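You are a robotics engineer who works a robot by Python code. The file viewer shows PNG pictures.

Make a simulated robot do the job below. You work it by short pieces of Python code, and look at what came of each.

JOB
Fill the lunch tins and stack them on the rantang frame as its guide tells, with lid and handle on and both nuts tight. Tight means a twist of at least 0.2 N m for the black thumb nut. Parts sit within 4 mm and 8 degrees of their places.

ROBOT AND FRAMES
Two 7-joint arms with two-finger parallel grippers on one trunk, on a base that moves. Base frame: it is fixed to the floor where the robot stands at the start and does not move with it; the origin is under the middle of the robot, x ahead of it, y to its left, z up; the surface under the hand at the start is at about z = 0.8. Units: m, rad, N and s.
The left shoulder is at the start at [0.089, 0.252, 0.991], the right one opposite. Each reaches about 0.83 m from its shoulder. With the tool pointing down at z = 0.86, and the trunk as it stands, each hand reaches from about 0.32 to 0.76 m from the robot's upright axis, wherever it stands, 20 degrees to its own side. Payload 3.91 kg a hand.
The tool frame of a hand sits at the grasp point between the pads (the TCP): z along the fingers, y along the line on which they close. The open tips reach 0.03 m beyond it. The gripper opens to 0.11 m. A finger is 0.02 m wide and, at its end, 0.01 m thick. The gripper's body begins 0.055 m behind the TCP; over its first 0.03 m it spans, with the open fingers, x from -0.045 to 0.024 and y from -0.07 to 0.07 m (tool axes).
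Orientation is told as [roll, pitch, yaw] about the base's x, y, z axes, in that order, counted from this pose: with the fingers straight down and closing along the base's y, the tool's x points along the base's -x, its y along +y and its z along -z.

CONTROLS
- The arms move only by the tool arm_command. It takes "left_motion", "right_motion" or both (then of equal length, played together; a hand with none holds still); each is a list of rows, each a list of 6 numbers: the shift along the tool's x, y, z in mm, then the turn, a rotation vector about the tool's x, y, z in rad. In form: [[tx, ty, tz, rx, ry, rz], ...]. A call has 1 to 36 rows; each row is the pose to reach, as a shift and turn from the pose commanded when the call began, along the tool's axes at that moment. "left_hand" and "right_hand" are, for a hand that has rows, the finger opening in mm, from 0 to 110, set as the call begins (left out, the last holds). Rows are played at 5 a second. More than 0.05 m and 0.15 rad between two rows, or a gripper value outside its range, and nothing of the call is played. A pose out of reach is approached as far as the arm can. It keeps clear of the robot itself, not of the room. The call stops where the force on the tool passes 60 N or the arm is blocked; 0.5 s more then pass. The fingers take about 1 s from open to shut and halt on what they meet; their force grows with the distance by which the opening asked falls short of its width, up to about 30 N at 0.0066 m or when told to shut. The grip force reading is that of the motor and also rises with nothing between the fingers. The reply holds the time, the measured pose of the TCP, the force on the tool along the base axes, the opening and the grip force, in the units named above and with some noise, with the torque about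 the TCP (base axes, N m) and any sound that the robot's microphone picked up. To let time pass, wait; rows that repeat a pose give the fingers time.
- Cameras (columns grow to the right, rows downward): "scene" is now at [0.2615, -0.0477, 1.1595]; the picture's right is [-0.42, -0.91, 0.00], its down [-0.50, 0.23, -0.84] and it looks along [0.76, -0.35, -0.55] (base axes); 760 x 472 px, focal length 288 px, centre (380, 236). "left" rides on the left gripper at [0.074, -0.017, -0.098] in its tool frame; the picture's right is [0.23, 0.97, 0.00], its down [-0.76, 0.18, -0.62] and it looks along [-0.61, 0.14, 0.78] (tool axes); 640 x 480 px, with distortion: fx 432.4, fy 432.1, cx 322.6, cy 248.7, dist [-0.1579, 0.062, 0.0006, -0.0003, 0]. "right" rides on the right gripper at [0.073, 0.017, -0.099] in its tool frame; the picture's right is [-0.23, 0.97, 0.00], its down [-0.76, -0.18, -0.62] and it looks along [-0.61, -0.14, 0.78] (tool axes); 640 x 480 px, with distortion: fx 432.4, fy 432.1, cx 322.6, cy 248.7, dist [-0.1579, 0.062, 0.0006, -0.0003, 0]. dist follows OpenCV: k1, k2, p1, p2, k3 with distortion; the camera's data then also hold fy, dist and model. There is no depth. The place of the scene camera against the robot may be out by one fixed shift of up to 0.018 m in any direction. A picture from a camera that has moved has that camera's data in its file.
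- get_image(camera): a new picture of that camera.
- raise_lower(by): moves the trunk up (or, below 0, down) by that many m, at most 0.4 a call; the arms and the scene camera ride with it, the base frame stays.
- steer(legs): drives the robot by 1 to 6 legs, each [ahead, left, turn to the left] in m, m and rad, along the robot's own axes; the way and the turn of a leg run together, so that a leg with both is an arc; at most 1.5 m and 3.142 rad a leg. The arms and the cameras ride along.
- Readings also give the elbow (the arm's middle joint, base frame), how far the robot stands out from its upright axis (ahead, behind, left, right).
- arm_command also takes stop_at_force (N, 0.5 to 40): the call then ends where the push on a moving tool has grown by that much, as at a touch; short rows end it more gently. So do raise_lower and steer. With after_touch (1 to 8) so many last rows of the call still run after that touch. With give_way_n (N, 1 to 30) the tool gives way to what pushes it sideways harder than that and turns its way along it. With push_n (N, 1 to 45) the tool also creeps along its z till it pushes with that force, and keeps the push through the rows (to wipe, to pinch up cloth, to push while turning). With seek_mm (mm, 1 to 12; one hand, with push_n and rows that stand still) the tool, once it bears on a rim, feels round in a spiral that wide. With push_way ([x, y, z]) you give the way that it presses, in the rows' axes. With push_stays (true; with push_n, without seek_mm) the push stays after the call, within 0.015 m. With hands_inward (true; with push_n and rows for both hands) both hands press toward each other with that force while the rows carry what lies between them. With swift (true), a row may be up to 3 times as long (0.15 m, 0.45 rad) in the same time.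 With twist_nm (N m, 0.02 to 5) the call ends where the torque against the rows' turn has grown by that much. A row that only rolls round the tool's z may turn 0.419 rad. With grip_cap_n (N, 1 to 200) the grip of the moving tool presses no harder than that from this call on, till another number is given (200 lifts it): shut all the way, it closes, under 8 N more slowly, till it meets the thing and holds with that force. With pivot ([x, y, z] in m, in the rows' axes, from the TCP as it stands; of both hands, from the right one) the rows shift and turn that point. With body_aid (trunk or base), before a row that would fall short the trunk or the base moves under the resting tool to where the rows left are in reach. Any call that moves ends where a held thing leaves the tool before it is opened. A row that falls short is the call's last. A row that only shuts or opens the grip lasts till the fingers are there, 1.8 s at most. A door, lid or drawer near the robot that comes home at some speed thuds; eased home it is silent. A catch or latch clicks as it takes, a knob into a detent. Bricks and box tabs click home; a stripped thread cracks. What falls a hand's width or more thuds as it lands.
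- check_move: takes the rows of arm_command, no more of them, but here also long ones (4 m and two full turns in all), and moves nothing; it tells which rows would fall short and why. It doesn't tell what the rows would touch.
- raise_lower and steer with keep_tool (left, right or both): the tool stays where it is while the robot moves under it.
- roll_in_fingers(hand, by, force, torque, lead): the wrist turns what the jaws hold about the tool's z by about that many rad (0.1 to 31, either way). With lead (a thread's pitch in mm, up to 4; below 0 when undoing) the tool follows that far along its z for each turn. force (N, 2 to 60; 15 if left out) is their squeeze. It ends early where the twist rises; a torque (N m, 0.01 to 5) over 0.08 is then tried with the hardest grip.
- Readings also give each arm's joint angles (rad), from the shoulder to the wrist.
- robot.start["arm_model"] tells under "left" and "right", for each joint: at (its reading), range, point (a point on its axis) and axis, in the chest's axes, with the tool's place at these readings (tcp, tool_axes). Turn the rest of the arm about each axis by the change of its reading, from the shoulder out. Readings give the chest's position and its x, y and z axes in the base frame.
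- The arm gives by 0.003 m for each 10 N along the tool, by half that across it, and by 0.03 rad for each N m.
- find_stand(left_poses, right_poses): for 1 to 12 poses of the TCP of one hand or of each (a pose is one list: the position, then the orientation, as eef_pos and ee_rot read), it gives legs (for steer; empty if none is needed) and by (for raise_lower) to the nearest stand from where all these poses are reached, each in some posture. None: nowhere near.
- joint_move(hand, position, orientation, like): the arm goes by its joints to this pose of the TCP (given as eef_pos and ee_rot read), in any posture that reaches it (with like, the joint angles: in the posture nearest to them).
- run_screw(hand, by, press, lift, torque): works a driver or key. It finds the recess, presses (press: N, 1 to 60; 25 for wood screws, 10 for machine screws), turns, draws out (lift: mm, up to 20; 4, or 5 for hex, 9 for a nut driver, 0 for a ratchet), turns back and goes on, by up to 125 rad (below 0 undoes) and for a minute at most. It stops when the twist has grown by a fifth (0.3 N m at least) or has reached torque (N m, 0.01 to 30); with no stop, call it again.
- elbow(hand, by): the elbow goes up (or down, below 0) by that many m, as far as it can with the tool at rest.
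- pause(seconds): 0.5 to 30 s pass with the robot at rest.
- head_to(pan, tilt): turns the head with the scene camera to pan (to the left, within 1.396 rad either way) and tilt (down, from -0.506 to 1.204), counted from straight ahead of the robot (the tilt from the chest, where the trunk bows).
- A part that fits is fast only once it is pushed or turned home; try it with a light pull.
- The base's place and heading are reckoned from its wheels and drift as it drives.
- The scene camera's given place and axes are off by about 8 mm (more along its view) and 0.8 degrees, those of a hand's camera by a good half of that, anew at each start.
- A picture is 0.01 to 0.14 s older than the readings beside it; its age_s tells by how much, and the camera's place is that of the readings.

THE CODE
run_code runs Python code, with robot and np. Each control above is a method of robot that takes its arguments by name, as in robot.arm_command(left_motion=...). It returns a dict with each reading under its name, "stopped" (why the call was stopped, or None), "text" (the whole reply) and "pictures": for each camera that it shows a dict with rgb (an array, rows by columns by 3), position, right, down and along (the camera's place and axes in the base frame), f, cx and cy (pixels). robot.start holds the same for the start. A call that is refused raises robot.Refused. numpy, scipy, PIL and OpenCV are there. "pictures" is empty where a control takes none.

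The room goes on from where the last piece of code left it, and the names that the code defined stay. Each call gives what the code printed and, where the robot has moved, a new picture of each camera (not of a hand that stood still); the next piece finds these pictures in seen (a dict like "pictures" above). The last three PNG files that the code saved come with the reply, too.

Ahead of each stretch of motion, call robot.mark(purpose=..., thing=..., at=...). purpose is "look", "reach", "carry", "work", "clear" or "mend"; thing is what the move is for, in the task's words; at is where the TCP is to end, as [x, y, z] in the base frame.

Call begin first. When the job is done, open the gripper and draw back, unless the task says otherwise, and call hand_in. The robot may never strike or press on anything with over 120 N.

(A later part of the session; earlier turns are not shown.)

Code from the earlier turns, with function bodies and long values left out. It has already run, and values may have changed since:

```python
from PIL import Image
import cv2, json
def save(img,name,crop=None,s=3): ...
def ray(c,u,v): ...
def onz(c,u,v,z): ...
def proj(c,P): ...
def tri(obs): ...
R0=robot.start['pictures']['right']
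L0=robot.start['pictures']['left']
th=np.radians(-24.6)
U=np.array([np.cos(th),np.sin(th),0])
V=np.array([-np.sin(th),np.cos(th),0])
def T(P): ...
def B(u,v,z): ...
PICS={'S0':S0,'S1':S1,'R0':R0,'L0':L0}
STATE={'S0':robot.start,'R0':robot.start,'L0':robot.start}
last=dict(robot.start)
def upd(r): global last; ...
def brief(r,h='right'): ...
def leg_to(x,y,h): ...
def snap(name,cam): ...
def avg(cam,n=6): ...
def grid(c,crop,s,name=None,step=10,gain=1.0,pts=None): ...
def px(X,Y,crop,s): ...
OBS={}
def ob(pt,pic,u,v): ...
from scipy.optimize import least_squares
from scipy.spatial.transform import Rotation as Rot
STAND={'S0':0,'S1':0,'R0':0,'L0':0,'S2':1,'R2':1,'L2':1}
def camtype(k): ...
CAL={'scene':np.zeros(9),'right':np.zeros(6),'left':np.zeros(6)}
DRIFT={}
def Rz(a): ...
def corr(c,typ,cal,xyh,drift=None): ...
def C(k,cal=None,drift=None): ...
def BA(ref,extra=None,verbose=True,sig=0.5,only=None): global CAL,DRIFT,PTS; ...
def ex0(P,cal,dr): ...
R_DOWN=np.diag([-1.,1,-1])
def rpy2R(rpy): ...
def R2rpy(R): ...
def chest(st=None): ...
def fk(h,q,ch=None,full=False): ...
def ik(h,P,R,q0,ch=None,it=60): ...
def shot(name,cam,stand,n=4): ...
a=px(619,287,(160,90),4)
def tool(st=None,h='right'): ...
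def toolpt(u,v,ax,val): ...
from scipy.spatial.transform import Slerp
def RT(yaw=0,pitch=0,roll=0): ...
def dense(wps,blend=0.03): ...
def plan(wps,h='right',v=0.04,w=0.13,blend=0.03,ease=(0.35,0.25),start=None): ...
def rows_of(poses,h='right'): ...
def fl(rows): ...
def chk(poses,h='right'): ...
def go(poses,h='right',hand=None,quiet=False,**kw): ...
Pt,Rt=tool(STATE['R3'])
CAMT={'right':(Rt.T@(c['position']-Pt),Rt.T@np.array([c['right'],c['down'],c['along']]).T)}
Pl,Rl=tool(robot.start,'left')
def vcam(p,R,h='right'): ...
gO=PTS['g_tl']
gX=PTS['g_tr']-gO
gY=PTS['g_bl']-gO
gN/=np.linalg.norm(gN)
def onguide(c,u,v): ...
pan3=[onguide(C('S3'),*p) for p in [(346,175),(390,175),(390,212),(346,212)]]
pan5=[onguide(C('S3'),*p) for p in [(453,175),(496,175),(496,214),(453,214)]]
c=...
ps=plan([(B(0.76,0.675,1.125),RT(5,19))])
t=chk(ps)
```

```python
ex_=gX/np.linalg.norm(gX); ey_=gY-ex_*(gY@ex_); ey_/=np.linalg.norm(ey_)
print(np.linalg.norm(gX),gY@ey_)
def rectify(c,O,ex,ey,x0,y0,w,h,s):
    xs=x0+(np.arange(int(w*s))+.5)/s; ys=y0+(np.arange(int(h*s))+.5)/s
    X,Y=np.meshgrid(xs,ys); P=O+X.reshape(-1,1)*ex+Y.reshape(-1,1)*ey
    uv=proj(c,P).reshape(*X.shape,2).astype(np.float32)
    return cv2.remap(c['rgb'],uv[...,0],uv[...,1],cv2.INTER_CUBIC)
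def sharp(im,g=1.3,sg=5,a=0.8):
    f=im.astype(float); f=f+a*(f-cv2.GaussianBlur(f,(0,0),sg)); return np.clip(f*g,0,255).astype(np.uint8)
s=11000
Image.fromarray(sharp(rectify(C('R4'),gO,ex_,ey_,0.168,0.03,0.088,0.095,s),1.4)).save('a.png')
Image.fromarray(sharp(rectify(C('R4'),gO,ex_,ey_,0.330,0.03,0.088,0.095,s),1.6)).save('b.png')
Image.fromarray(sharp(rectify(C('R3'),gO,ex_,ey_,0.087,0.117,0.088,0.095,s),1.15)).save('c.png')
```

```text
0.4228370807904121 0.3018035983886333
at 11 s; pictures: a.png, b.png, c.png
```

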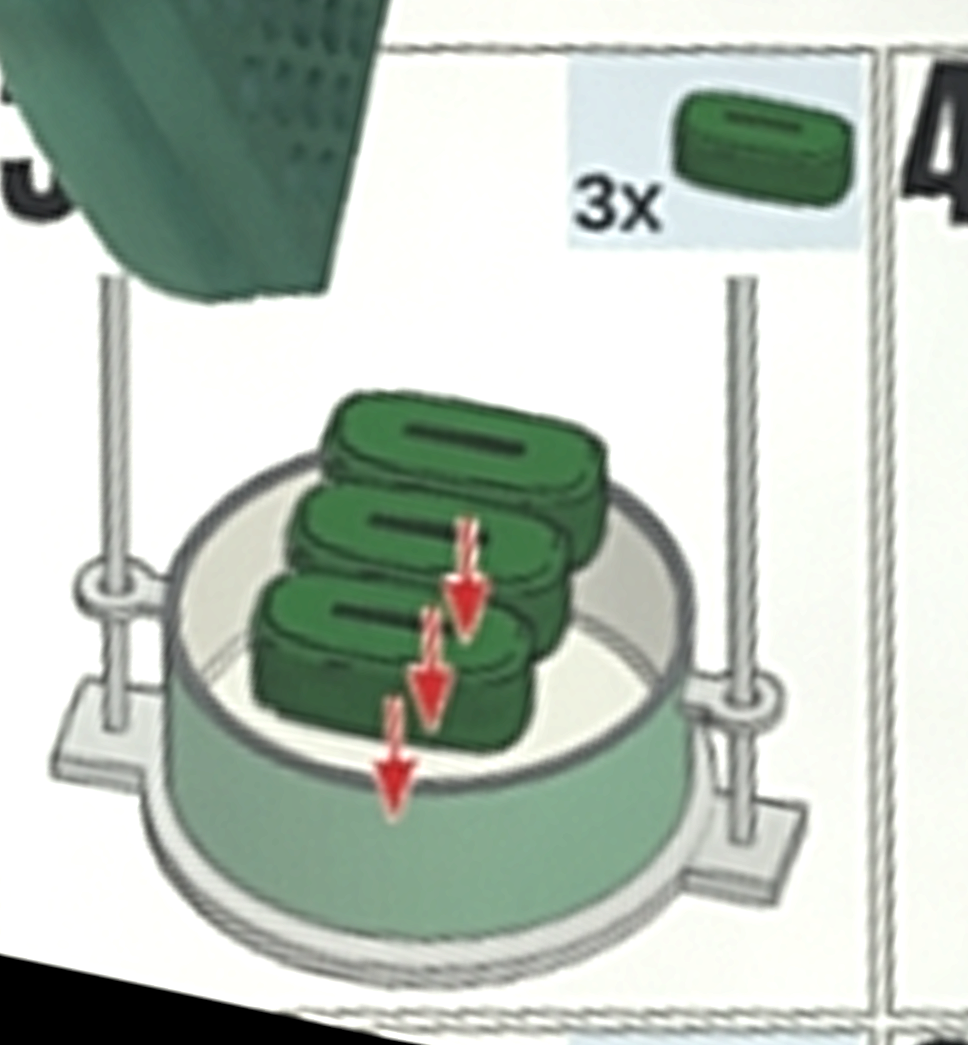

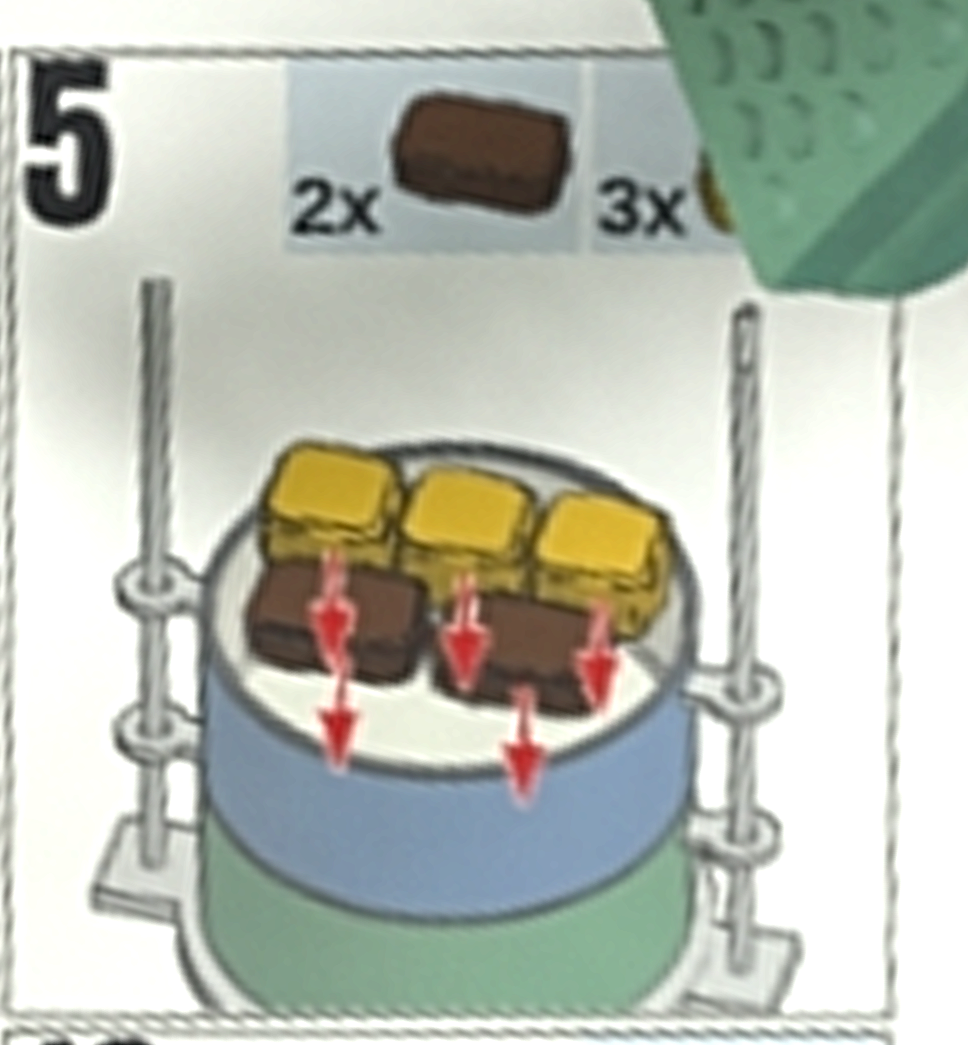

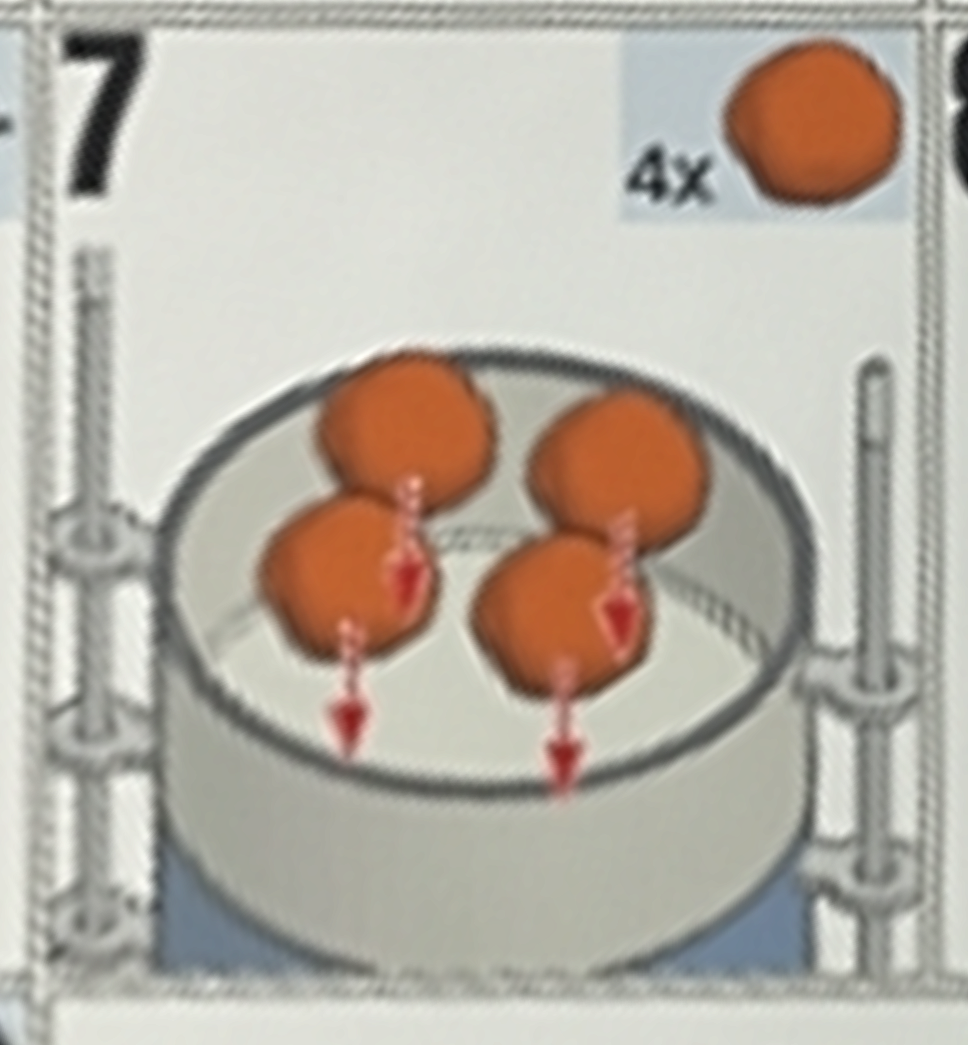

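```python
poses=[(B(1.047,0.676,1.125),RT(5,5)),(B(1.047,0.676,1.012),RT(5,5)),(B(1.047,0.676,1.14),RT(5,5))]
print(chk(poses))
r=robot.find_stand(right_poses=[[*p,*R2rpy(R)] for p,R in poses]); print(r['text'])
cp,cR=chest()
for dz in [0,0.1,0.15,0.2]:
    print(dz,[ (ik('right',p,R,last['right_joint angles'],(cp+[0,0,dz],cR))) for p,R in poses[1:]])
```

```text
right hand would fall short: row 1, 3 (row 1: the arm is stretched; short by 0.017 m and 0.017 rad; the last pose is in reach with the trunk moved by 0.1 m; with body_aid the robot looks for a place from which the rows are in reach)
legs: [[0.15, 0.075, 0.0], [0.0, 0.0, 0.262]]
by: 0.2
0 [(array([ 0.0141,  2.2189,  0.394 ,  0.8238,  2.1166, -1.6229,  0.5759]), np.float64(7.487044412232487e-06)), (array([-0.1809,  2.4886,  0.3876,  0.137 ,  2.2832, -1.94  ,  0.2497]), np.float64(0.023425186235769217))]
0.1 [(array([-0.0189,  2.0895,  0.3592,  1.0521,  2.0449, -1.4169,  0.6866]), np.float64(4.036109532345239e-06)), (array([-0.0074,  2.2698,  0.4053,  0.7131,  2.1451, -1.6868,  0.523 ]), np.float64(2.435641184571815e-05))]
0.15 [(array([-0.0931,  2.0436,  0.3717,  1.1053,  2.0148, -1.3207,  0.7176]), np.float64(1.9928507460538762e-05)), (array([ 0.0213,  2.1843,  0.383 ,  0.8939,  2.0981, -1.5749,  0.6092]), np.float64(0.000192833581393071))]
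0.2 [(array([-0.2055,  2.0135,  0.4051,  1.1265,  1.9974, -1.2237,  0.7347]), np.float64(2.891702801128052e-06)), (array([ 0.0067,  2.1197,  0.3629,  1.0082,  2.0629, -1.472 ,  0.6642]), np.float64(0.00019758696481766869))]
at 11 s; pictures: scene
```

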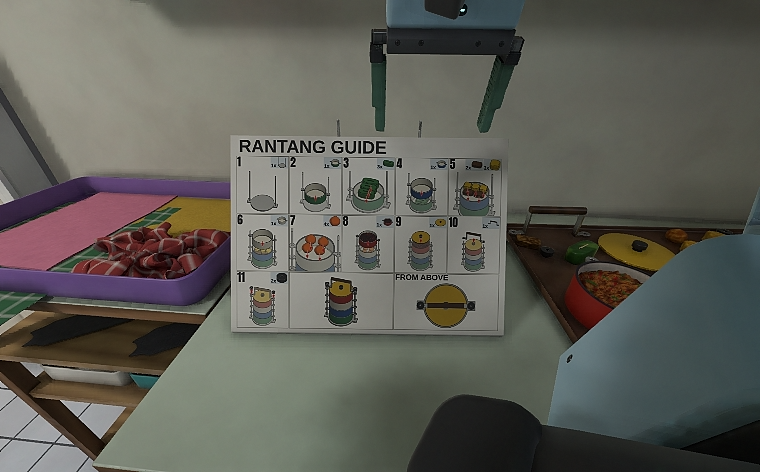

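```python
r=upd(robot.raise_lower(by=0.11,keep_tool='right')); print(r['text'])
shot('S5','scene',2)
print(chk(poses))
```

```text
time: 13.1
left_eef_pos: [0.808, 0.8132, 1.1965]
left_ee_rot: [0.0, 0.0, 0.625]
left_force: [-0.5, 0.4, -0.1]
left_ft_torque: [0.01, 0.01, 0.0]
left_grip_width: 0.1101
left_finger_force: 0.0
left_joint angles: [2.557, 0.281, -1.398, 1.157, 1.887, -2.009, 0.988]
left_elbow: [0.5397, 0.8848, 1.2485]
right_eef_pos: [0.973, 0.2974, 1.1226]
right_ee_rot: [0.003, -0.332, -0.34]
right_force: [0.1, 0.3, 0.0]
right_ft_torque: [0.02, 0.0, -0.02]
right_grip_width: 0.1101
right_finger_force: 0.1
right_joint angles: [0.689, 2.218, 0.208, 2.168, 1.977, -1.497, 1.571]
right_elbow: [0.7852, 0.0388, 1.3052]
trunk travel left (down, up): [-0.36, 0.154]
robot x, y, heading: [0.43, 0.417, 0.62]
stands out: [0.589, 0.303, 0.39, 0.595]
chest position: [0.4759, 0.4483, 1.107]
chest axes: [[0.7038, 0.5045, -0.5001], [-0.5826, 0.8128, 0.0], [0.4065, 0.2914, 0.8659]]
head pan, tilt: [-0.948, 0.552]
every row is in reach
at 13 s; pictures: scene, left
```

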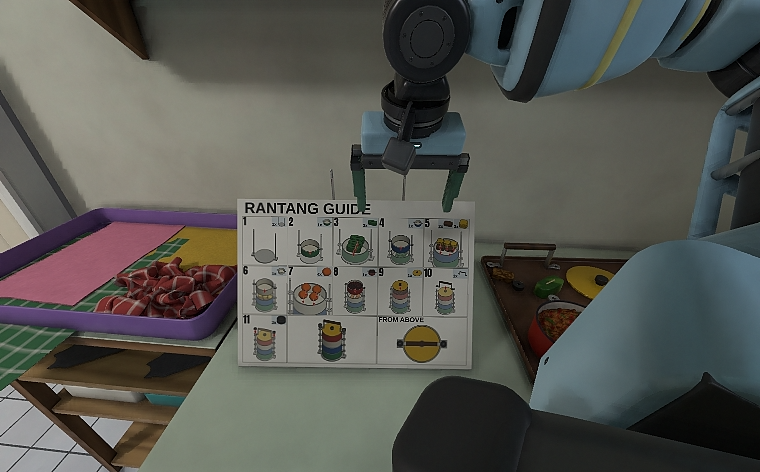

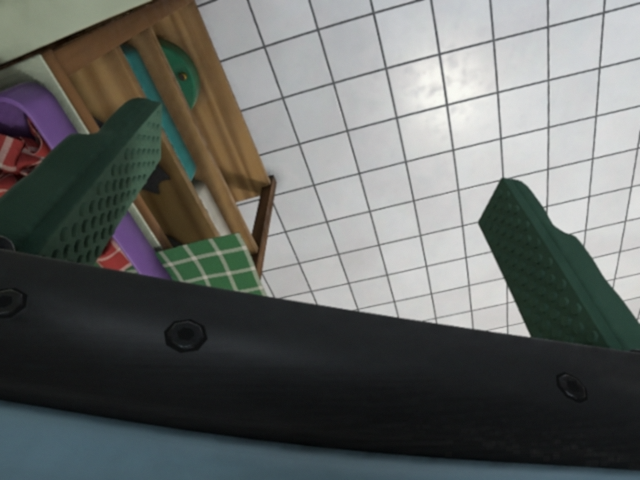

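```python
def onu(c,u,v,uu):
    o,d=ray(c,u,v); return o+d*(uu-o@U)/(d@U)
print('bracket',T(onu(C('S5'),146,58,1.145)),T(onu(C('S1'),562,9,1.145)))
robot.mark(purpose="reach", thing="rantang frame", at=[*B(1.047,0.676,1.02)])
ps=plan([(B(0.87,0.675,1.135),RT(5,12)),(B(1.035,0.676,1.11),RT(5,3))])
r=go(ps,hand=50); shot('R6','right',2,4); shot('S6','scene',2)
grid(PICS['R6'],(0,0,640,400),2,'a.png',step=20,gain=1.2,pts=proj(C('R6'),[PTS['rod_r_top'],PTS['rod_l_top'],PTS['rod_r_base']]));
```

```text
bracket [1.145  1.3143 1.2768] [1.145  0.4331 1.2717]
stopped: None | t 15.4 | pos [1.2211, 0.1832, 1.1134] rot [-0.003, -0.052, -0.344] F [-0.5, 0.7, -0.2] M [-0.03, 0.0, 0.0] w 0.0508 ff 0.1 | q [-0.159, 2.262, 0.393, 0.761, 2.187, -1.642, 0.56] elbow [0.9108, 0.1441, 1.2489]
  T [1.034  0.6749 1.1134] err mm [-1.4 -0.6  3.4] deg [-0.15  0.08 -0.12] rows 10 chest [0.476, 0.4483, 1.107]
   ["right joints allow a turn about the tool's z of: [2.618, -3.491]"]
at 15 s; pictures: scene, right, a.png
```

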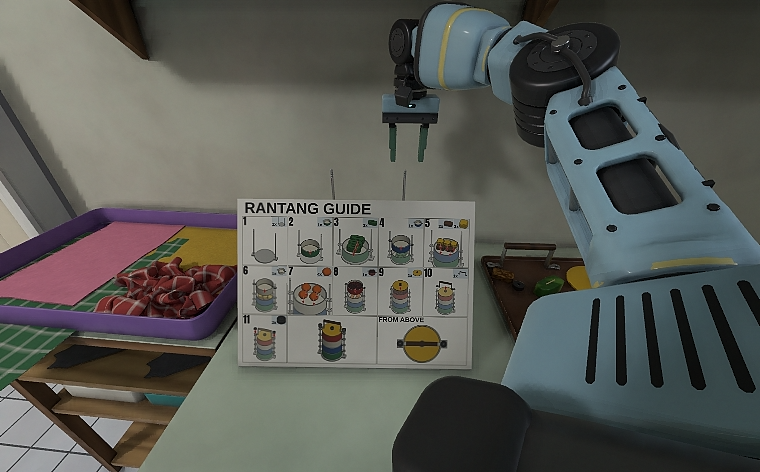

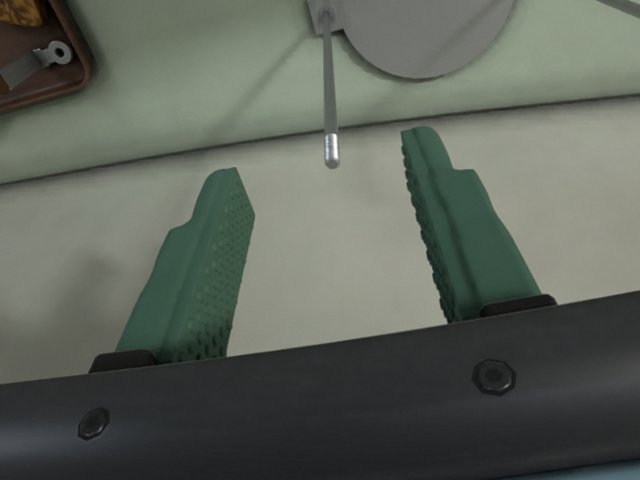

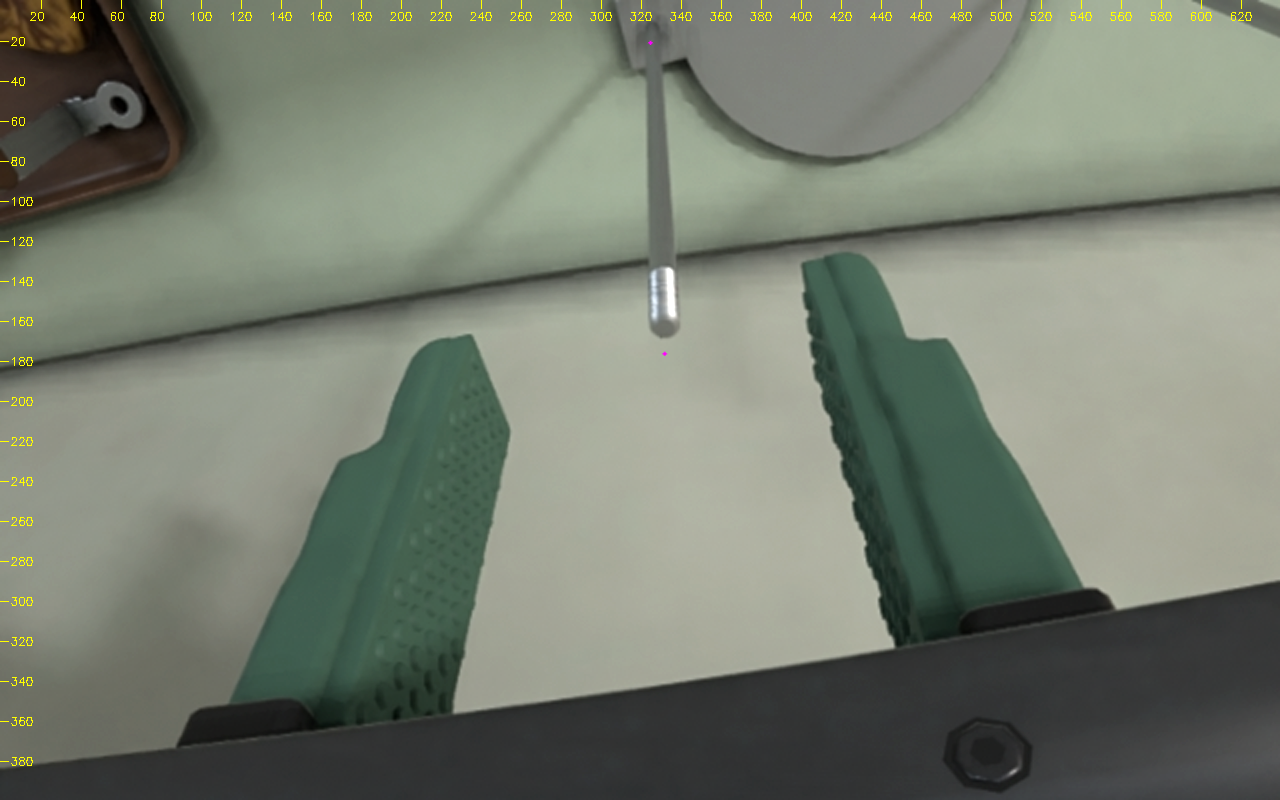

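```python
crop=(100,90,560,260)
grid(PICS['R6'],(200,110,440,240),6,'a.png',gain=1.3)
a=grid(PICS['R4'],(120,170,200,250),8,gain=1.5); b=grid(PICS['R4'],(475,95,555,175),8,gain=1.5)
Image.fromarray(np.hstack([a,b])).save('b.png')
a=grid(PICS['R6'],(0,0,100,100),7,gain=1.5); b=grid(PICS['R4'],(0,110,130,245),5,gain=1.5)
h=max(a.shape[0],b.shape[0]); pad=lambda i:np.pad(i,((0,h-i.shape[0]),(0,0),(0,0)))
Image.fromarray(np.hstack([pad(a),pad(b)])).save('c.png')
def onv(c,u,v,vv):
    o,d=ray(c,u,v); return o+d*(vv-o@V)/(d@V)
print([T(onv(C('S6'),*p,1.31)) for p in [(146,58),(88,0),(135,0)]], T(onu(C('S6'),530,25,1.145)))
```

```text
[array([1.1399, 1.31  , 1.2767]), array([1.0474, 1.31  , 1.3732]), array([1.168 , 1.31  , 1.3891])] [1.145  0.4371 1.3419]
at 15 s; pictures: a.png, b.png, c.png
```

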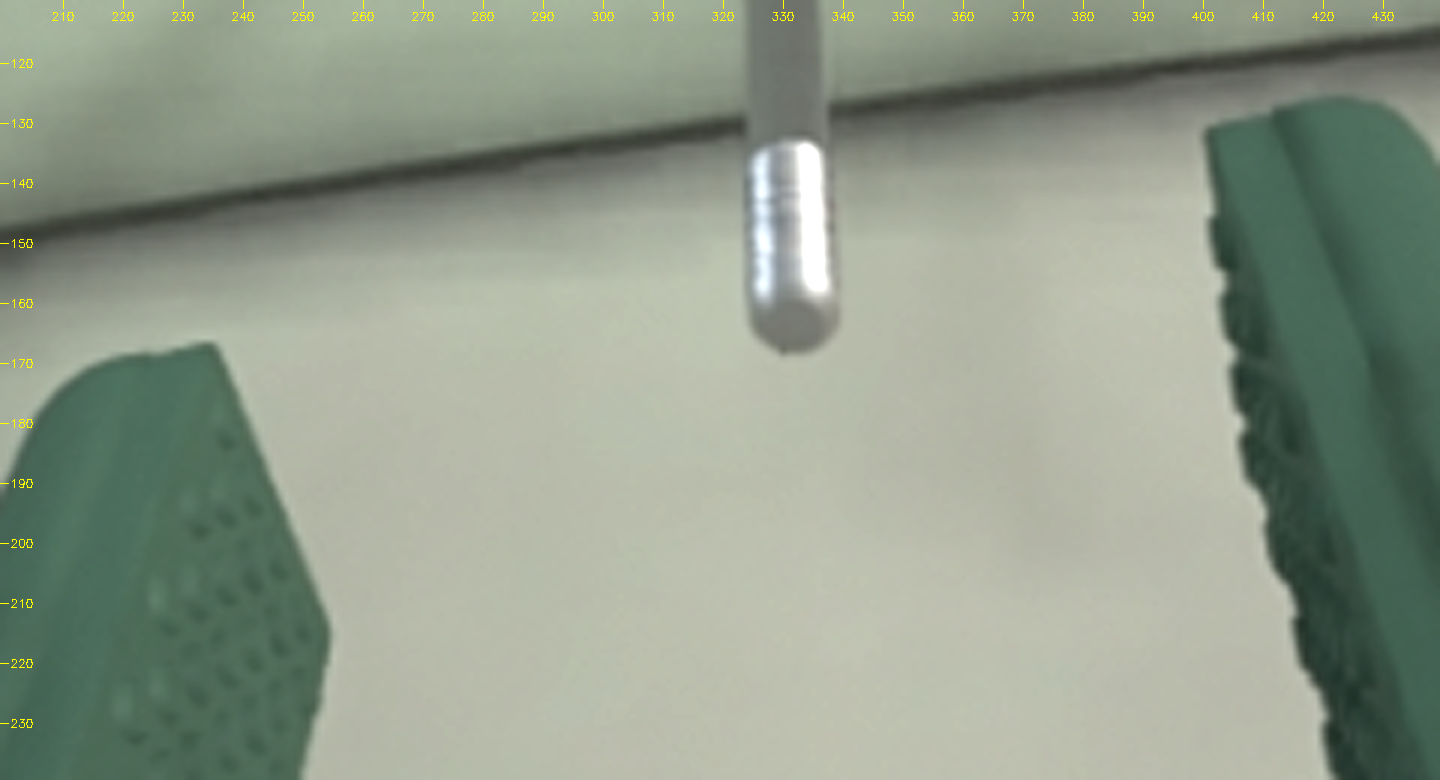

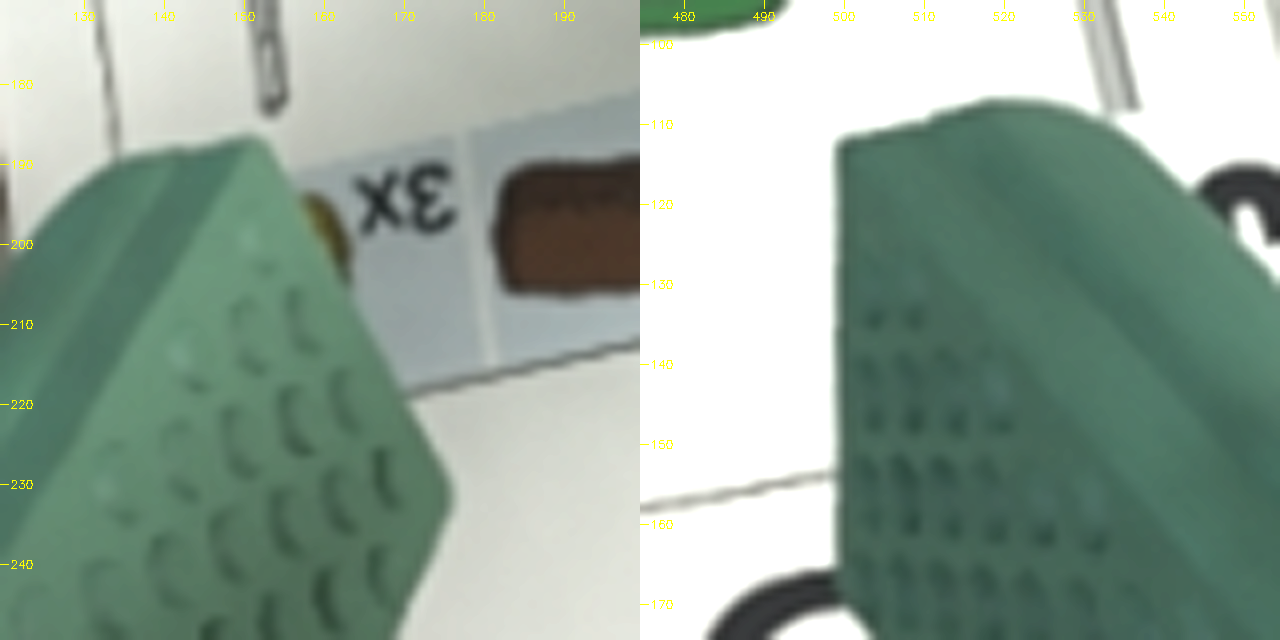

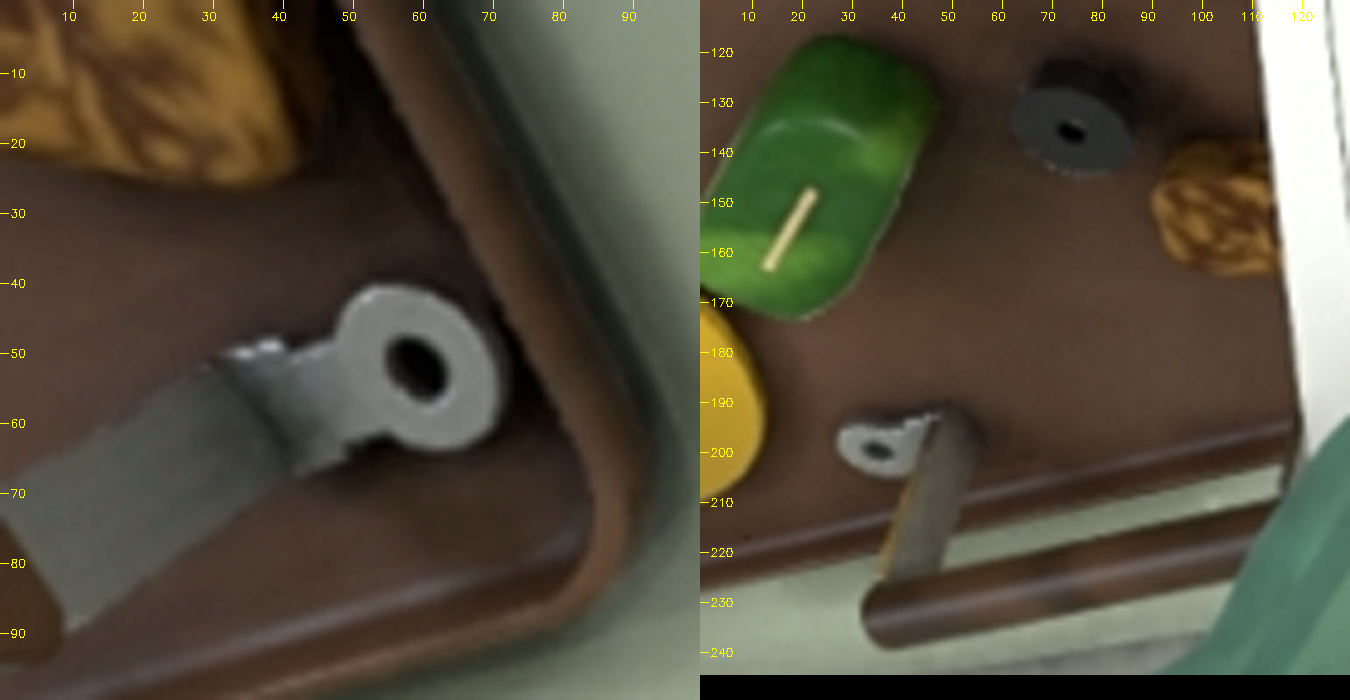

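```python
TOOLOBS=[('R6',(1,-1),(235.3,166.3)),('R6',(-1,-1),(254.8,214.8)),('R6',(1,1),(400.3,130.8)),
 ('R4',(1,-1),(152.0,185.8)),('R4',(-1,-1),(176.3,231.3)),('R4',(1,1),(499,112.2)),('R4',(-1,1),(499,168.5)),
 ('S3',(1,1),px(336,1110,(245,0),5)),('S3',(1,-1),px(700,916,(245,0),5)),('S3',(-1,-1),px(632,901,(245,0),5))]
ob('rod_r_top','R6',331.8,163.3); ob('rod_r_base','R6',325.3,11.5); ob('hhole_l','R6',59,52); ob('hhole_r','R4',35.3,199.5)
ob('hhole_l','S2',*px(88,205,(400,170),5)); ob('hhole_l','S0',*px(318,162,(170,150),4))
ob('nut1','R4',74,135.7); ob('nut1','S2',*px(179,269,(400,170),5))
def ex1(P,cal,dr):
    e=[]
    for k,(sx,sy),uv in TOOLOBS:
        p,R=tool(STATE[k]); w=STATE[k]['right_grip_width']
        X=p+R@np.array([sx*0.01,sy*(w/2+FG[0]),0.03+FG[1]])
        c=corr(PICS[k],camtype(k),cal[camtype(k)],STATE[k]['robot x, y, heading'])
        e+=list((proj(c,X)[0]-uv)/1.0)
    return e
FG=[0,0]
BA(2,lambda P,c,d:ex0(P,c,d)+ex1(P,c,d)+[(P['hhole_l'][2]-P['hhole_r'][2])/0.0005])
print(np.round(ex1(PTS,CAL,DRIFT),1))
```

```text
cal {'scene': array([ 0.0073,  0.0026, -0.0102, -0.0045,  0.0122, -0.0021,  0.0059, -0.003 ,  0.0006]), 'right': array([ 0.001 , -0.0001,  0.0121, -0.0119, -0.0058,  0.0025]), 'left': array([-0.0016,  0.0025, -0.0015, -0.0029, -0.0021, -0.0008])} 
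sd [0.0011 0.004  0.0026 0.0016 0.0023 0.0015 0.0014 0.0013 0.0048 0.0004 0.0003 0.0005 0.0019 0.0024 0.0019 0.0024 0.0021 0.0048 0.0045 0.0044 0.005 ] 
drift {0: array([0.006 , 0.005 , 0.0018]), 1: array([ 0.0025, -0.0002, -0.    ])}
red_ear [0.6959 0.3434 0.854 ] [0.0016 0.0019 0.0014] {'S0': (-0.0, -0.2), 'S1': (-0.1, -0.0), 'S2': (0.1, 0.2), 'L0': (-0.0, 0.1)}
white_ear [0.7058 0.1797 0.8541] [0.0017 0.0025 0.0013] {'S0': (0.5, -0.1), 'S1': (-0.1, 0.0), 'S2': (0.2, 0.3), 'R0': (0.4, 0.6)}
blue_ear [0.7206 0.0098 0.8544] [0.0021 0.0032 0.0014] {'S0': (0.0, 0.1), 'S1': (-0.4, -0.3), 'R0': (-0.5, -0.3)}
green_ear [ 0.7228 -0.1451  0.8542] [0.0025 0.0039 0.0014] {'S0': (-0.3, 0.3), 'R0': (-0.1, 0.0)}
knob [0.9798 0.1895 0.8287] [0.0033 0.0025 0.002 ] {'S0': (-0.4, 0.4), 'S1': (0.2, 0.3), 'S2': (0.0, -0.6)}
hl [1.0339 0.4115 0.8716] [0.0036 0.0016 0.0017] {'S0': (-0.1, 0.6), 'S1': (-0.0, -0.6), 'S2': (0.2, -0.3)}
hr [1.0412 0.2861 0.8719] [0.0035 0.0021 0.0017] {'S0': (-0.3, -0.0), 'S1': (0.3, 0.6), 'S2': (-0.2, -0.1)}
hhole_r [1.0453 0.2637 0.8104] [0.0017 0.002  0.0015] {'S0': (1.1, 0.1), 'S1': (-0.0, -0.4), 'S2': (-0.3, -0.1), 'R4': (0.1, -0.3)}
rod_r_top [1.0472 0.6763 1.0559] [0.0006 0.0004 0.001 ] {'S0': (0.1, 0.3), 'S1': (0.7, 0.1), 'S3': (1.2, -0.1), 'R6': (0.2, -0.1)}
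rod_l_top [1.0355 0.8507 1.0558] [0.003  0.001  0.0011] {'S0': (-0.3, -0.4), 'S1': (0.6, -0.1), 'S2': (-0.1, 0.0), 'S3': (0.0, 0.2)}
g_tr [0.8718 0.5523 1.0642] [0.0016 0.001  0.0009] {'S0': (-0.4, -0.1), 'S1': (1.1, -0.2), 'S2': (-0.1, 0.6), 'S3': (-0.0, -0.0)}
g_br [0.7203 0.5398 0.8045] [0.0009 0.001  0.0016] {'S0': (-0.0, -0.3), 'S1': (-0.3, 0.4), 'S2': (0.1, -0.1), 'R2': (-0.0, -0.2), 'S3': (-0.3, -0.1)}
g_foot [0.9034 0.551  0.8051] [0.019  0.0037 0.0087] {'S0': (-0.0, -0.5), 'S1': (-0.1, 0.5)}
rod_r_base [1.0471 0.6763 0.8051] [0.0007 0.0006 0.002 ] {'S0': (0.0, 0.5), 'S1': (0.1, -0.6), 'R6': (-0.0, 0.0)}
fa_c [0.7351 0.6304 0.8443] [0.0011 0.0007 0.0015] {'S0': (0.1, 0.5), 'S1': (0.0, -0.0), 'S2': (0.2, -0.0), 'R2': (0.2, 0.4), 'S3': (0.3, 0.0)}
g_bl [0.685  0.9581 0.8045] [0.0011 0.0011 0.0016] {'S1': (-0.3, 0.2), 'S2': (0.1, 0.1), 'S3': (-0.1, -0.5), 'R3': (0.0, -0.2)}
g_tl [0.8363 0.9722 1.0642] [0.0049 0.0015 0.0012] {'S2': (0.0, -0.1), 'S3': (-0.0, 0.1)}
x_a [0.7545 0.7138 0.8839] [0.0008 0.0005 0.0014] {'S3': (-0.5, 0.8), 'R3': (-0.3, -0.1), 'R2': (0.1, 0.8), 'S2': (0.2, 0.5)}
x_b [0.7909 0.7975 0.9615] [0.0014 0.0005 0.0014] {'S3': (-0.5, 0.1), 'R3': (-0.3, -0.1), 'S2': (-0.4, -0.0)}
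x_c [0.7409 0.8752 0.885 ] [0.0013 0.0008 0.0016] {'S3': (-0.6, 0.0), 'R3': (-0.3, -0.3), 'S2': (-0.2, -0.3)}
p1 [0.7675 0.8426 0.9294] [0.0013 0.0006 0.0015] {'S3': (0.0, -0.3), 'R3': (0.1, 0.0), 'S2': (0.2, 0.2)}
p2 [0.7664 0.8227 0.9275] [0.0013 0.0005 0.0015] {'S3': (0.3, -0.1), 'R3': (0.2, 0.1), 'S2': (0.1, 0.1)}
p3 [0.7612 0.8476 0.9171] [0.0013 0.0007 0.0015] {'S3': (0.1, -0.3), 'R3': (0.2, 0.1), 'S2': (0.3, 0.3)}
p4 [0.7605 0.828  0.9151] [0.0012 0.0006 0.0015] {'S3': (-0.1, -0.2), 'R3': (-0.0, -0.1), 'S2': (-0.0, 0.1)}
hhole_l [1.0351 0.4344 0.8102] [0.0009 0.0011 0.0015] {'R6': (-0.1, 0.2), 'S2': (0.2, -0.1), 'S0': (-0.8, 0.2)}
nut1 [0.9479 0.3923 0.8215] [0.0015 0.0023 0.0023] {'R4': (0.1, -0.1), 'S2': (0.2, -0.2)}
[ 2.2  0.9  3.3  3.6  0.6  0.9 -1.2 -1.8  0.2  0.1 -2.  -2.8 -1.8 -0.2  0.8 -1.2 -0.2 -0.2 -0.8 -0.9]
at 15 s; pictures: none, as the robot has not moved
```

```python
XP={'hx':[0.01,0.001],'yo':[0.0,0.002],'zt':[0.03,0.002]}   # free sizes: value, prior sd
XV={k:v[0] for k,v in XP.items()}
def BA(ref,extra=None,verbose=True,sig=0.5,only=None,show=None):
    global CAL,DRIFT,PTS,XV
    names=[n for n,o in OBS.items() if (len(o)>1 or n in SINGLE) and (only is None or n in only)]
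    keys=sorted({k for n in names for k in OBS[n]})
    st=sorted({STAND[k] for k in keys}-{ref})
    P0=np.array([tri([(C(k),*uv) for k,uv in OBS[n].items()])[0] if n not in SINGLE else onz(C(list(OBS[n])[0]),*list(OBS[n].values())[0],SINGLE[n]) for n in names])
    xk=list(XP); nb=21+3*len(st); nx=nb+len(xk)
    x0=np.concatenate([CAL['scene'],CAL['right'],CAL['left'],np.zeros(3*len(st)),[XV.get(k,XP[k][0]) for k in xk],P0.ravel()])
    sg=np.array([.005,.005,.01,.009,.009,.009,.008,.008,.008]+[.003,.003,.005,.005,.005,.005]*2+[.01,.01,.01]*len(st)+[XP[k][1] for k in xk])
    mu=np.concatenate([np.zeros(nb),[XP[k][0] for k in xk]])
    def unp(x):
        cal={'scene':x[:9],'right':x[9:15],'left':x[15:21]}
        dr={s:x[21+3*i:24+3*i] for i,s in enumerate(st)}
        P=dict(zip(names,x[nx:].reshape(-1,3))); P.update(zip(xk,x[nb:nx]))
        return cal,dr,P
    byk={k:[n for n in names if k in OBS[n]] for k in keys}
    def res(x,split=False):
        cal,dr,P=unp(x); out=[];D={}
        for k in keys:
            e=proj(C(k,cal,dr),[P[n] for n in byk[k]])-np.array([OBS[n][k] for n in byk[k]])
            D[k]=dict(zip(byk[k],e)); out.append(e.ravel()/sig)
        if split: return D
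        out.append((x[:nx]-mu)/sg)
        if extra: out.append(np.array(extra(P,cal,dr)))
        return np.concatenate(out)
    s=least_squares(res,x0,x_scale=0.01,loss='soft_l1',f_scale=2.0,max_nfev=40)
    CAL,DRIFT,PTS=unp(s.x); D=res(s.x,True); XV={k:float(PTS[k]) for k in xk}
    cov=np.linalg.pinv(s.jac.T@s.jac); sd=np.sqrt(np.diag(cov))
    if verbose:
        print('cal',CAL,'\nsd',sd[:21],'\ndrift',DRIFT,{k:round(v,4) for k,v in XV.items()})
        for i,n in enumerate(names):
            if show is None or any(n.startswith(a) for a in show): print(n,T(PTS[n]),sd[nx+3*i:][:3],{k:tuple(np.round(D[k][n],1).tolist()) for k in OBS[n]})
SINGLE={}
def ex1(P,cal,dr):
    e=[]
    for k,(sx,sy),uv in TOOLOBS:
        p,R=tool(STATE[k]); w=STATE[k]['right_grip_width']
        X=p+R@np.array([sx*P['hx'],sy*(w/2+P['yo']),P['zt']])
        c=corr(PICS[k],camtype(k),cal[camtype(k)],STATE[k]['robot x, y, heading'])
        e+=list((proj(c,X)[0]-uv)/0.7)
    return e
exA=lambda P,c,d:ex0(P,c,d)+ex1(P,c,d)+[(P['hhole_l'][2]-P['hhole_r'][2])/0.0005]
BA(2,exA,show=['rod','hh','g_b','nut'])
print(np.round(ex1(PTS,CAL,DRIFT),1))
```

```text
cal {'scene': array([ 0.0073,  0.0021, -0.0105, -0.0038,  0.0118, -0.0027,  0.0048, -0.0023,  0.0014]), 'right': array([ 0.0008,  0.0005,  0.0091, -0.0117, -0.0048,  0.0009]), 'left': array([-0.0013,  0.0029, -0.0013, -0.0033, -0.0017, -0.001 ])} 
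sd [0.0011 0.004  0.0026 0.0015 0.0021 0.0014 0.0014 0.0012 0.0049 0.0004 0.0011 0.0015 0.0018 0.0023 0.0017 0.0023 0.0023 0.0048 0.0047 0.0044 0.005 ] 
drift {0: array([0.0061, 0.0016, 0.0037]), 1: array([ 0.0025, -0.001 ,  0.0004])} {'hx': 0.0099, 'yo': 0.0013, 'zt': 0.0298}
hhole_r [1.0444 0.2633 0.8123] [0.0016 0.0019 0.0023] {'S0': (1.0, 0.2), 'S1': (-0.1, -0.3), 'S2': (-0.3, -0.0), 'R4': (0.0, -0.2)}
rod_r_top [1.0461 0.6763 1.0577] [0.0006 0.0004 0.0019] {'S0': (-0.1, 0.3), 'S1': (0.6, 0.2), 'S3': (1.1, -0.1), 'R6': (0.2, -0.1)}
rod_l_top [1.0339 0.8503 1.0575] [0.003  0.001  0.0019] {'S0': (-0.2, -0.5), 'S1': (0.7, 0.0), 'S2': (-0.2, 0.0), 'S3': (0.1, 0.2)}
g_br [0.7202 0.5389 0.8057] [0.0009 0.001  0.0022] {'S0': (0.1, -0.3), 'S1': (-0.2, 0.4), 'S2': (0.2, -0.2), 'R2': (0.2, -0.2), 'S3': (-0.1, -0.3)}
rod_r_base [1.0458 0.6763 0.8066] [0.0007 0.0006 0.0026] {'S0': (-0.2, 0.6), 'S1': (0.0, -0.4), 'R6': (-0.0, 0.1)}
g_bl [0.684  0.9578 0.8057] [0.0011 0.0011 0.0022] {'S1': (-0.1, 0.2), 'S2': (-0.1, 0.1), 'S3': (-0.2, -0.4), 'R3': (-0.1, -0.2)}
hhole_l [1.034  0.4339 0.8121] [0.0009 0.0011 0.0022] {'R6': (-0.1, 0.2), 'S2': (0.2, -0.1), 'S0': (-0.9, 0.2)}
nut1 [0.9465 0.392  0.8234] [0.0016 0.0022 0.0029] {'R4': (0.0, -0.0), 'S2': (0.1, -0.1)}
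[ 0.7  2.9  1.4  4.6  5.3  1.9 -1.4 -1.9 -0.6 -1.  -1.5 -2.4 -1.5 -1.1 -0.5  0.1  0.1  0.3 -0.4 -0.7]
at 15 s; pictures: none, as the robot has not moved
```

```python
def orth(M):
    u_,s_,v_=np.linalg.svd(M); return u_@v_
def tool_from_cam(c,h='right'):
    M=orth(np.array([c['right'],c['down'],c['along']]).T); R=M@orth(CAMT[h][1]).T
    return np.array(c['position'])-R@CAMT[h][0],R
for k in ['R0','R2','R3','R4','R6']:
    p,R=tool_from_cam(PICS[k]); p2,R2_=tool(STATE[k]); print(k,(p-p2)*1000,Rot.from_matrix(R@R2_.T).as_rotvec())
def refresh(h='right'):
    c=robot.get_image(camera=h)['pictures'][h]; p,R=tool_from_cam(c,h)
    last[h+'_eef_pos']=list(p); last[h+'_ee_rot']=list(R2rpy(R)); return p,R
def ex1(P,cal,dr):
    e=[]
    for k,(sx,sy),uv in TOOLOBS:
        p,R=tool_from_cam(PICS[k]) if k[0]=='R' else tool(STATE[k]); w=STATE[k]['right_grip_width']
        X=p+R@np.array([sx*P['hx'],sy*(w/2+P['yo']),P['zt']])
        c=corr(PICS[k],camtype(k),cal[camtype(k)],STATE[k]['robot x, y, heading'])
        e+=list((proj(c,X)[0]-uv)/0.7)
    return e
STATE['R6']['right_grip_width']=0.0501
BA(2,exA,show=['rod','hh','g_b','nut'])
print(np.round(ex1(PTS,CAL,DRIFT),1)); print(T(refresh()[0]))
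```

```text
R0 [ 1.4282 -0.6168  0.4454] [-0.0013 -0.0003 -0.0009]
R2 [-1.2088 -0.8556  0.2582] [-0.0002 -0.0024 -0.002 ]
R3 [ 0. -0.  0.] [ 0.  0. -0.]
R4 [-0.1956  0.4869  0.6042] [-0.002   0.0009 -0.0018]
R6 [-0.9171 -0.1706 -0.516 ] [-0.0016  0.0008 -0.0035]
cal {'scene': array([ 0.0074,  0.002 , -0.0105, -0.004 ,  0.0116, -0.0027,  0.0047, -0.0021,  0.0015]), 'right': array([ 0.0006,  0.0004,  0.0086, -0.0118, -0.0037,  0.001 ]), 'left': array([-0.0012,  0.0029, -0.0012, -0.0033, -0.0015, -0.0009])} 
sd [0.001  0.004  0.0026 0.0015 0.002  0.0013 0.0012 0.0012 0.0049 0.0003 0.0011 0.0014 0.0018 0.0021 0.0014 0.0023 0.0023 0.0048 0.0047 0.0043 0.005 ] 
drift {0: array([0.0062, 0.0013, 0.0038]), 1: array([ 0.0026, -0.0012,  0.0006])} {'hx': 0.0098, 'yo': 0.0013, 'zt': 0.0299}
hhole_r [1.0444 0.2636 0.8122] [0.0016 0.0019 0.0023] {'S0': (1.0, 0.2), 'S1': (-0.1, -0.3), 'S2': (-0.4, -0.0), 'R4': (0.0, -0.2)}
rod_r_top [1.0458 0.6764 1.0578] [0.0006 0.0004 0.0019] {'S0': (-0.1, 0.3), 'S1': (0.6, 0.1), 'S3': (1.1, -0.1), 'R6': (0.2, -0.1)}
rod_l_top [1.0335 0.8503 1.0576] [0.003  0.0009 0.0019] {'S0': (-0.3, -0.5), 'S1': (0.7, 0.0), 'S2': (-0.1, 0.0), 'S3': (0.1, 0.2)}
g_br [0.7199 0.5388 0.8059] [0.0009 0.001  0.0022] {'S0': (0.1, -0.4), 'S1': (-0.1, 0.4), 'S2': (0.2, -0.2), 'R2': (0.3, -0.2), 'S3': (-0.1, -0.3)}
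rod_r_base [1.0456 0.6765 0.8066] [0.0007 0.0006 0.0026] {'S0': (-0.2, 0.6), 'S1': (-0.0, -0.4), 'R6': (-0.1, 0.1)}
g_bl [0.6836 0.9577 0.8059] [0.0011 0.001  0.0022] {'S1': (-0.2, 0.2), 'S2': (-0.1, 0.1), 'S3': (-0.2, -0.4), 'R3': (-0.2, -0.2)}
hhole_l [1.0339 0.434  0.8121] [0.0008 0.001  0.0022] {'R6': (-0.1, 0.2), 'S2': (0.2, -0.0), 'S0': (-0.9, 0.3)}
nut1 [0.9465 0.3922 0.8232] [0.0015 0.0022 0.0029] {'R4': (0.0, -0.0), 'S2': (0.0, -0.0)}
[ 0.1 -0.1  0.1  0.5  0.2  0.2 -0.2  0.1 -0.   0.  -0.2 -0.2 -0.4 -0.4 -0.6  0.1 -0.1  0.4 -0.3 -0.5]
[1.0332 0.6744 1.1129]
at 15 s; pictures: none, as the robot has not moved
```

```python
def go(poses,h='right',hand=None,quiet=False,**kw):
    assert len(poses)<=36,len(poses)
    a={h+'_motion':fl(rows_of(poses,h))}
    if hand is not None: a[h+'_hand']=hand
    r=upd(robot.arm_command(**a,**kw)); rd=np.array(r[h+'_eef_pos'])
    p,R=refresh(h)
    if not quiet:
        print('stopped:',r['stopped'],'| t',r['time'],'F',r[h+'_force'],'M',r[h+'_ft_torque'],'w',r[h+'_grip_width'],'ff',r[h+'_finger_force'],'| q',r[h+'_joint angles'],'elbow',T(np.array(r[h+'_elbow'])))
        print('  T',T(p),'err mm',(1000*T(p-poses[-1][0])).round(1),'deg',T(np.degrees(Rot.from_matrix(R@poses[-1][1].T).as_rotvec())).round(2),'rows',len(poses),'read-cam',(1000*T(rd-p)).round(1),'chest z',r['chest position'][2])
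        extra=[l for l in r['text'].split('\n') if not any(l.startswith(k) for k in ['time','left_','right_','trunk','robot x','stands','chest','head','right joints allow','left joints allow'])]
        if extra: print('  ',extra)
    return r
def grip(w,h='right',n=1,**kw):
    return go([tool(None,h)]*n,h,hand=w,**kw)
G=B(1.046,0.6764,1.016)
robot.mark(purpose="reach", thing="rantang frame", at=[*G])
ps=plan([(G+[0,0,0.05],RT(4,0)),(G,RT(4,0))],v=0.025)
r=go(ps,hand=30)
shot('R7','right',2,2)
print(proj(C('R7'),[PTS['rod_r_top']-[0,0,0.04],PTS['rod_r_top']-[0,0,0.1]]))
```

```text
stopped: None | t 17.1 F [0.3, 0.3, -0.3] M [0.02, 0.03, 0.0] w 0.0306 ff 0.1 | q [-0.319, 2.182, 0.421, 0.819, 2.204, -1.492, 0.578] elbow [0.7854 0.5068 1.2084]
  T [1.0476 0.677  1.0154] err mm [ 1.6  0.6 -0.6] deg [-0.05 -0.26  0.2 ] rows 7 read-cam [-1.3 -0.4 -0.6] chest z 1.107
[[319.237  231.6211]
 [320.4864 133.95  ]]
at 17 s; pictures: scene, right
```

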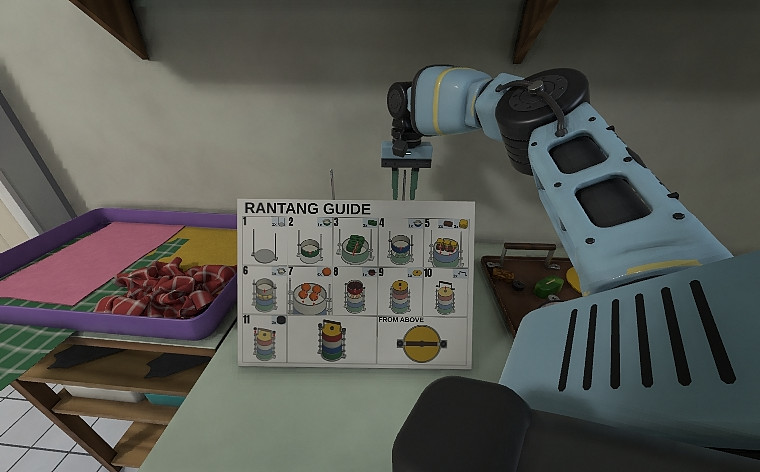

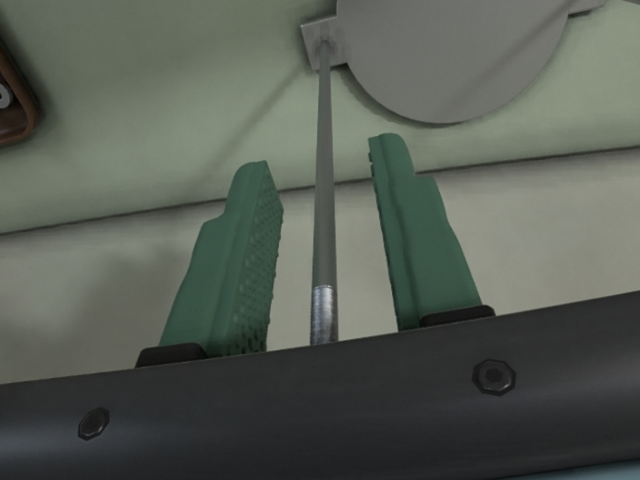

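```python
r=grip(0)
robot.mark(purpose="carry", thing="rantang frame", at=[*B(0.695,0.515,1.016)])
p,R=tool()
r=go(plan([(p+[0,0,0.025],R)],v=0.01),stop_at_force=15)
shot('R8','right',2,2);
```

```text
stopped: None | t 17.9 F [-1.1, 0.3, 0.5] M [-0.14, -0.14, 0.03] w 0.0061 ff 30.1 | q [-0.319, 2.183, 0.421, 0.817, 2.204, -1.494, 0.576] elbow [0.789  0.51   1.2096]
  T [1.0477 0.6773 1.0156] err mm [0.  0.2 0.2] deg [ 0.02 -0.02 -0.  ] rows 1 read-cam [-1.4 -0.4 -0.5] chest z 1.107
stopped: None | t 19.7 F [-0.1, 0.4, -12.3] M [-0.97, 0.32, -0.01] w 0.0061 ff 29.7 | q [-0.321, 2.217, 0.435, 0.744, 2.213, -1.562, 0.546] elbow [0.7809 0.5191 1.2135]
  T [1.048  0.6772 1.0386] err mm [ 0.4 -0.  -2. ] deg [-0.6   0.31  0.05] rows 5 read-cam [ 0.7  0.  -0.6] chest z 1.1059
at 20 s; pictures: scene, right
```

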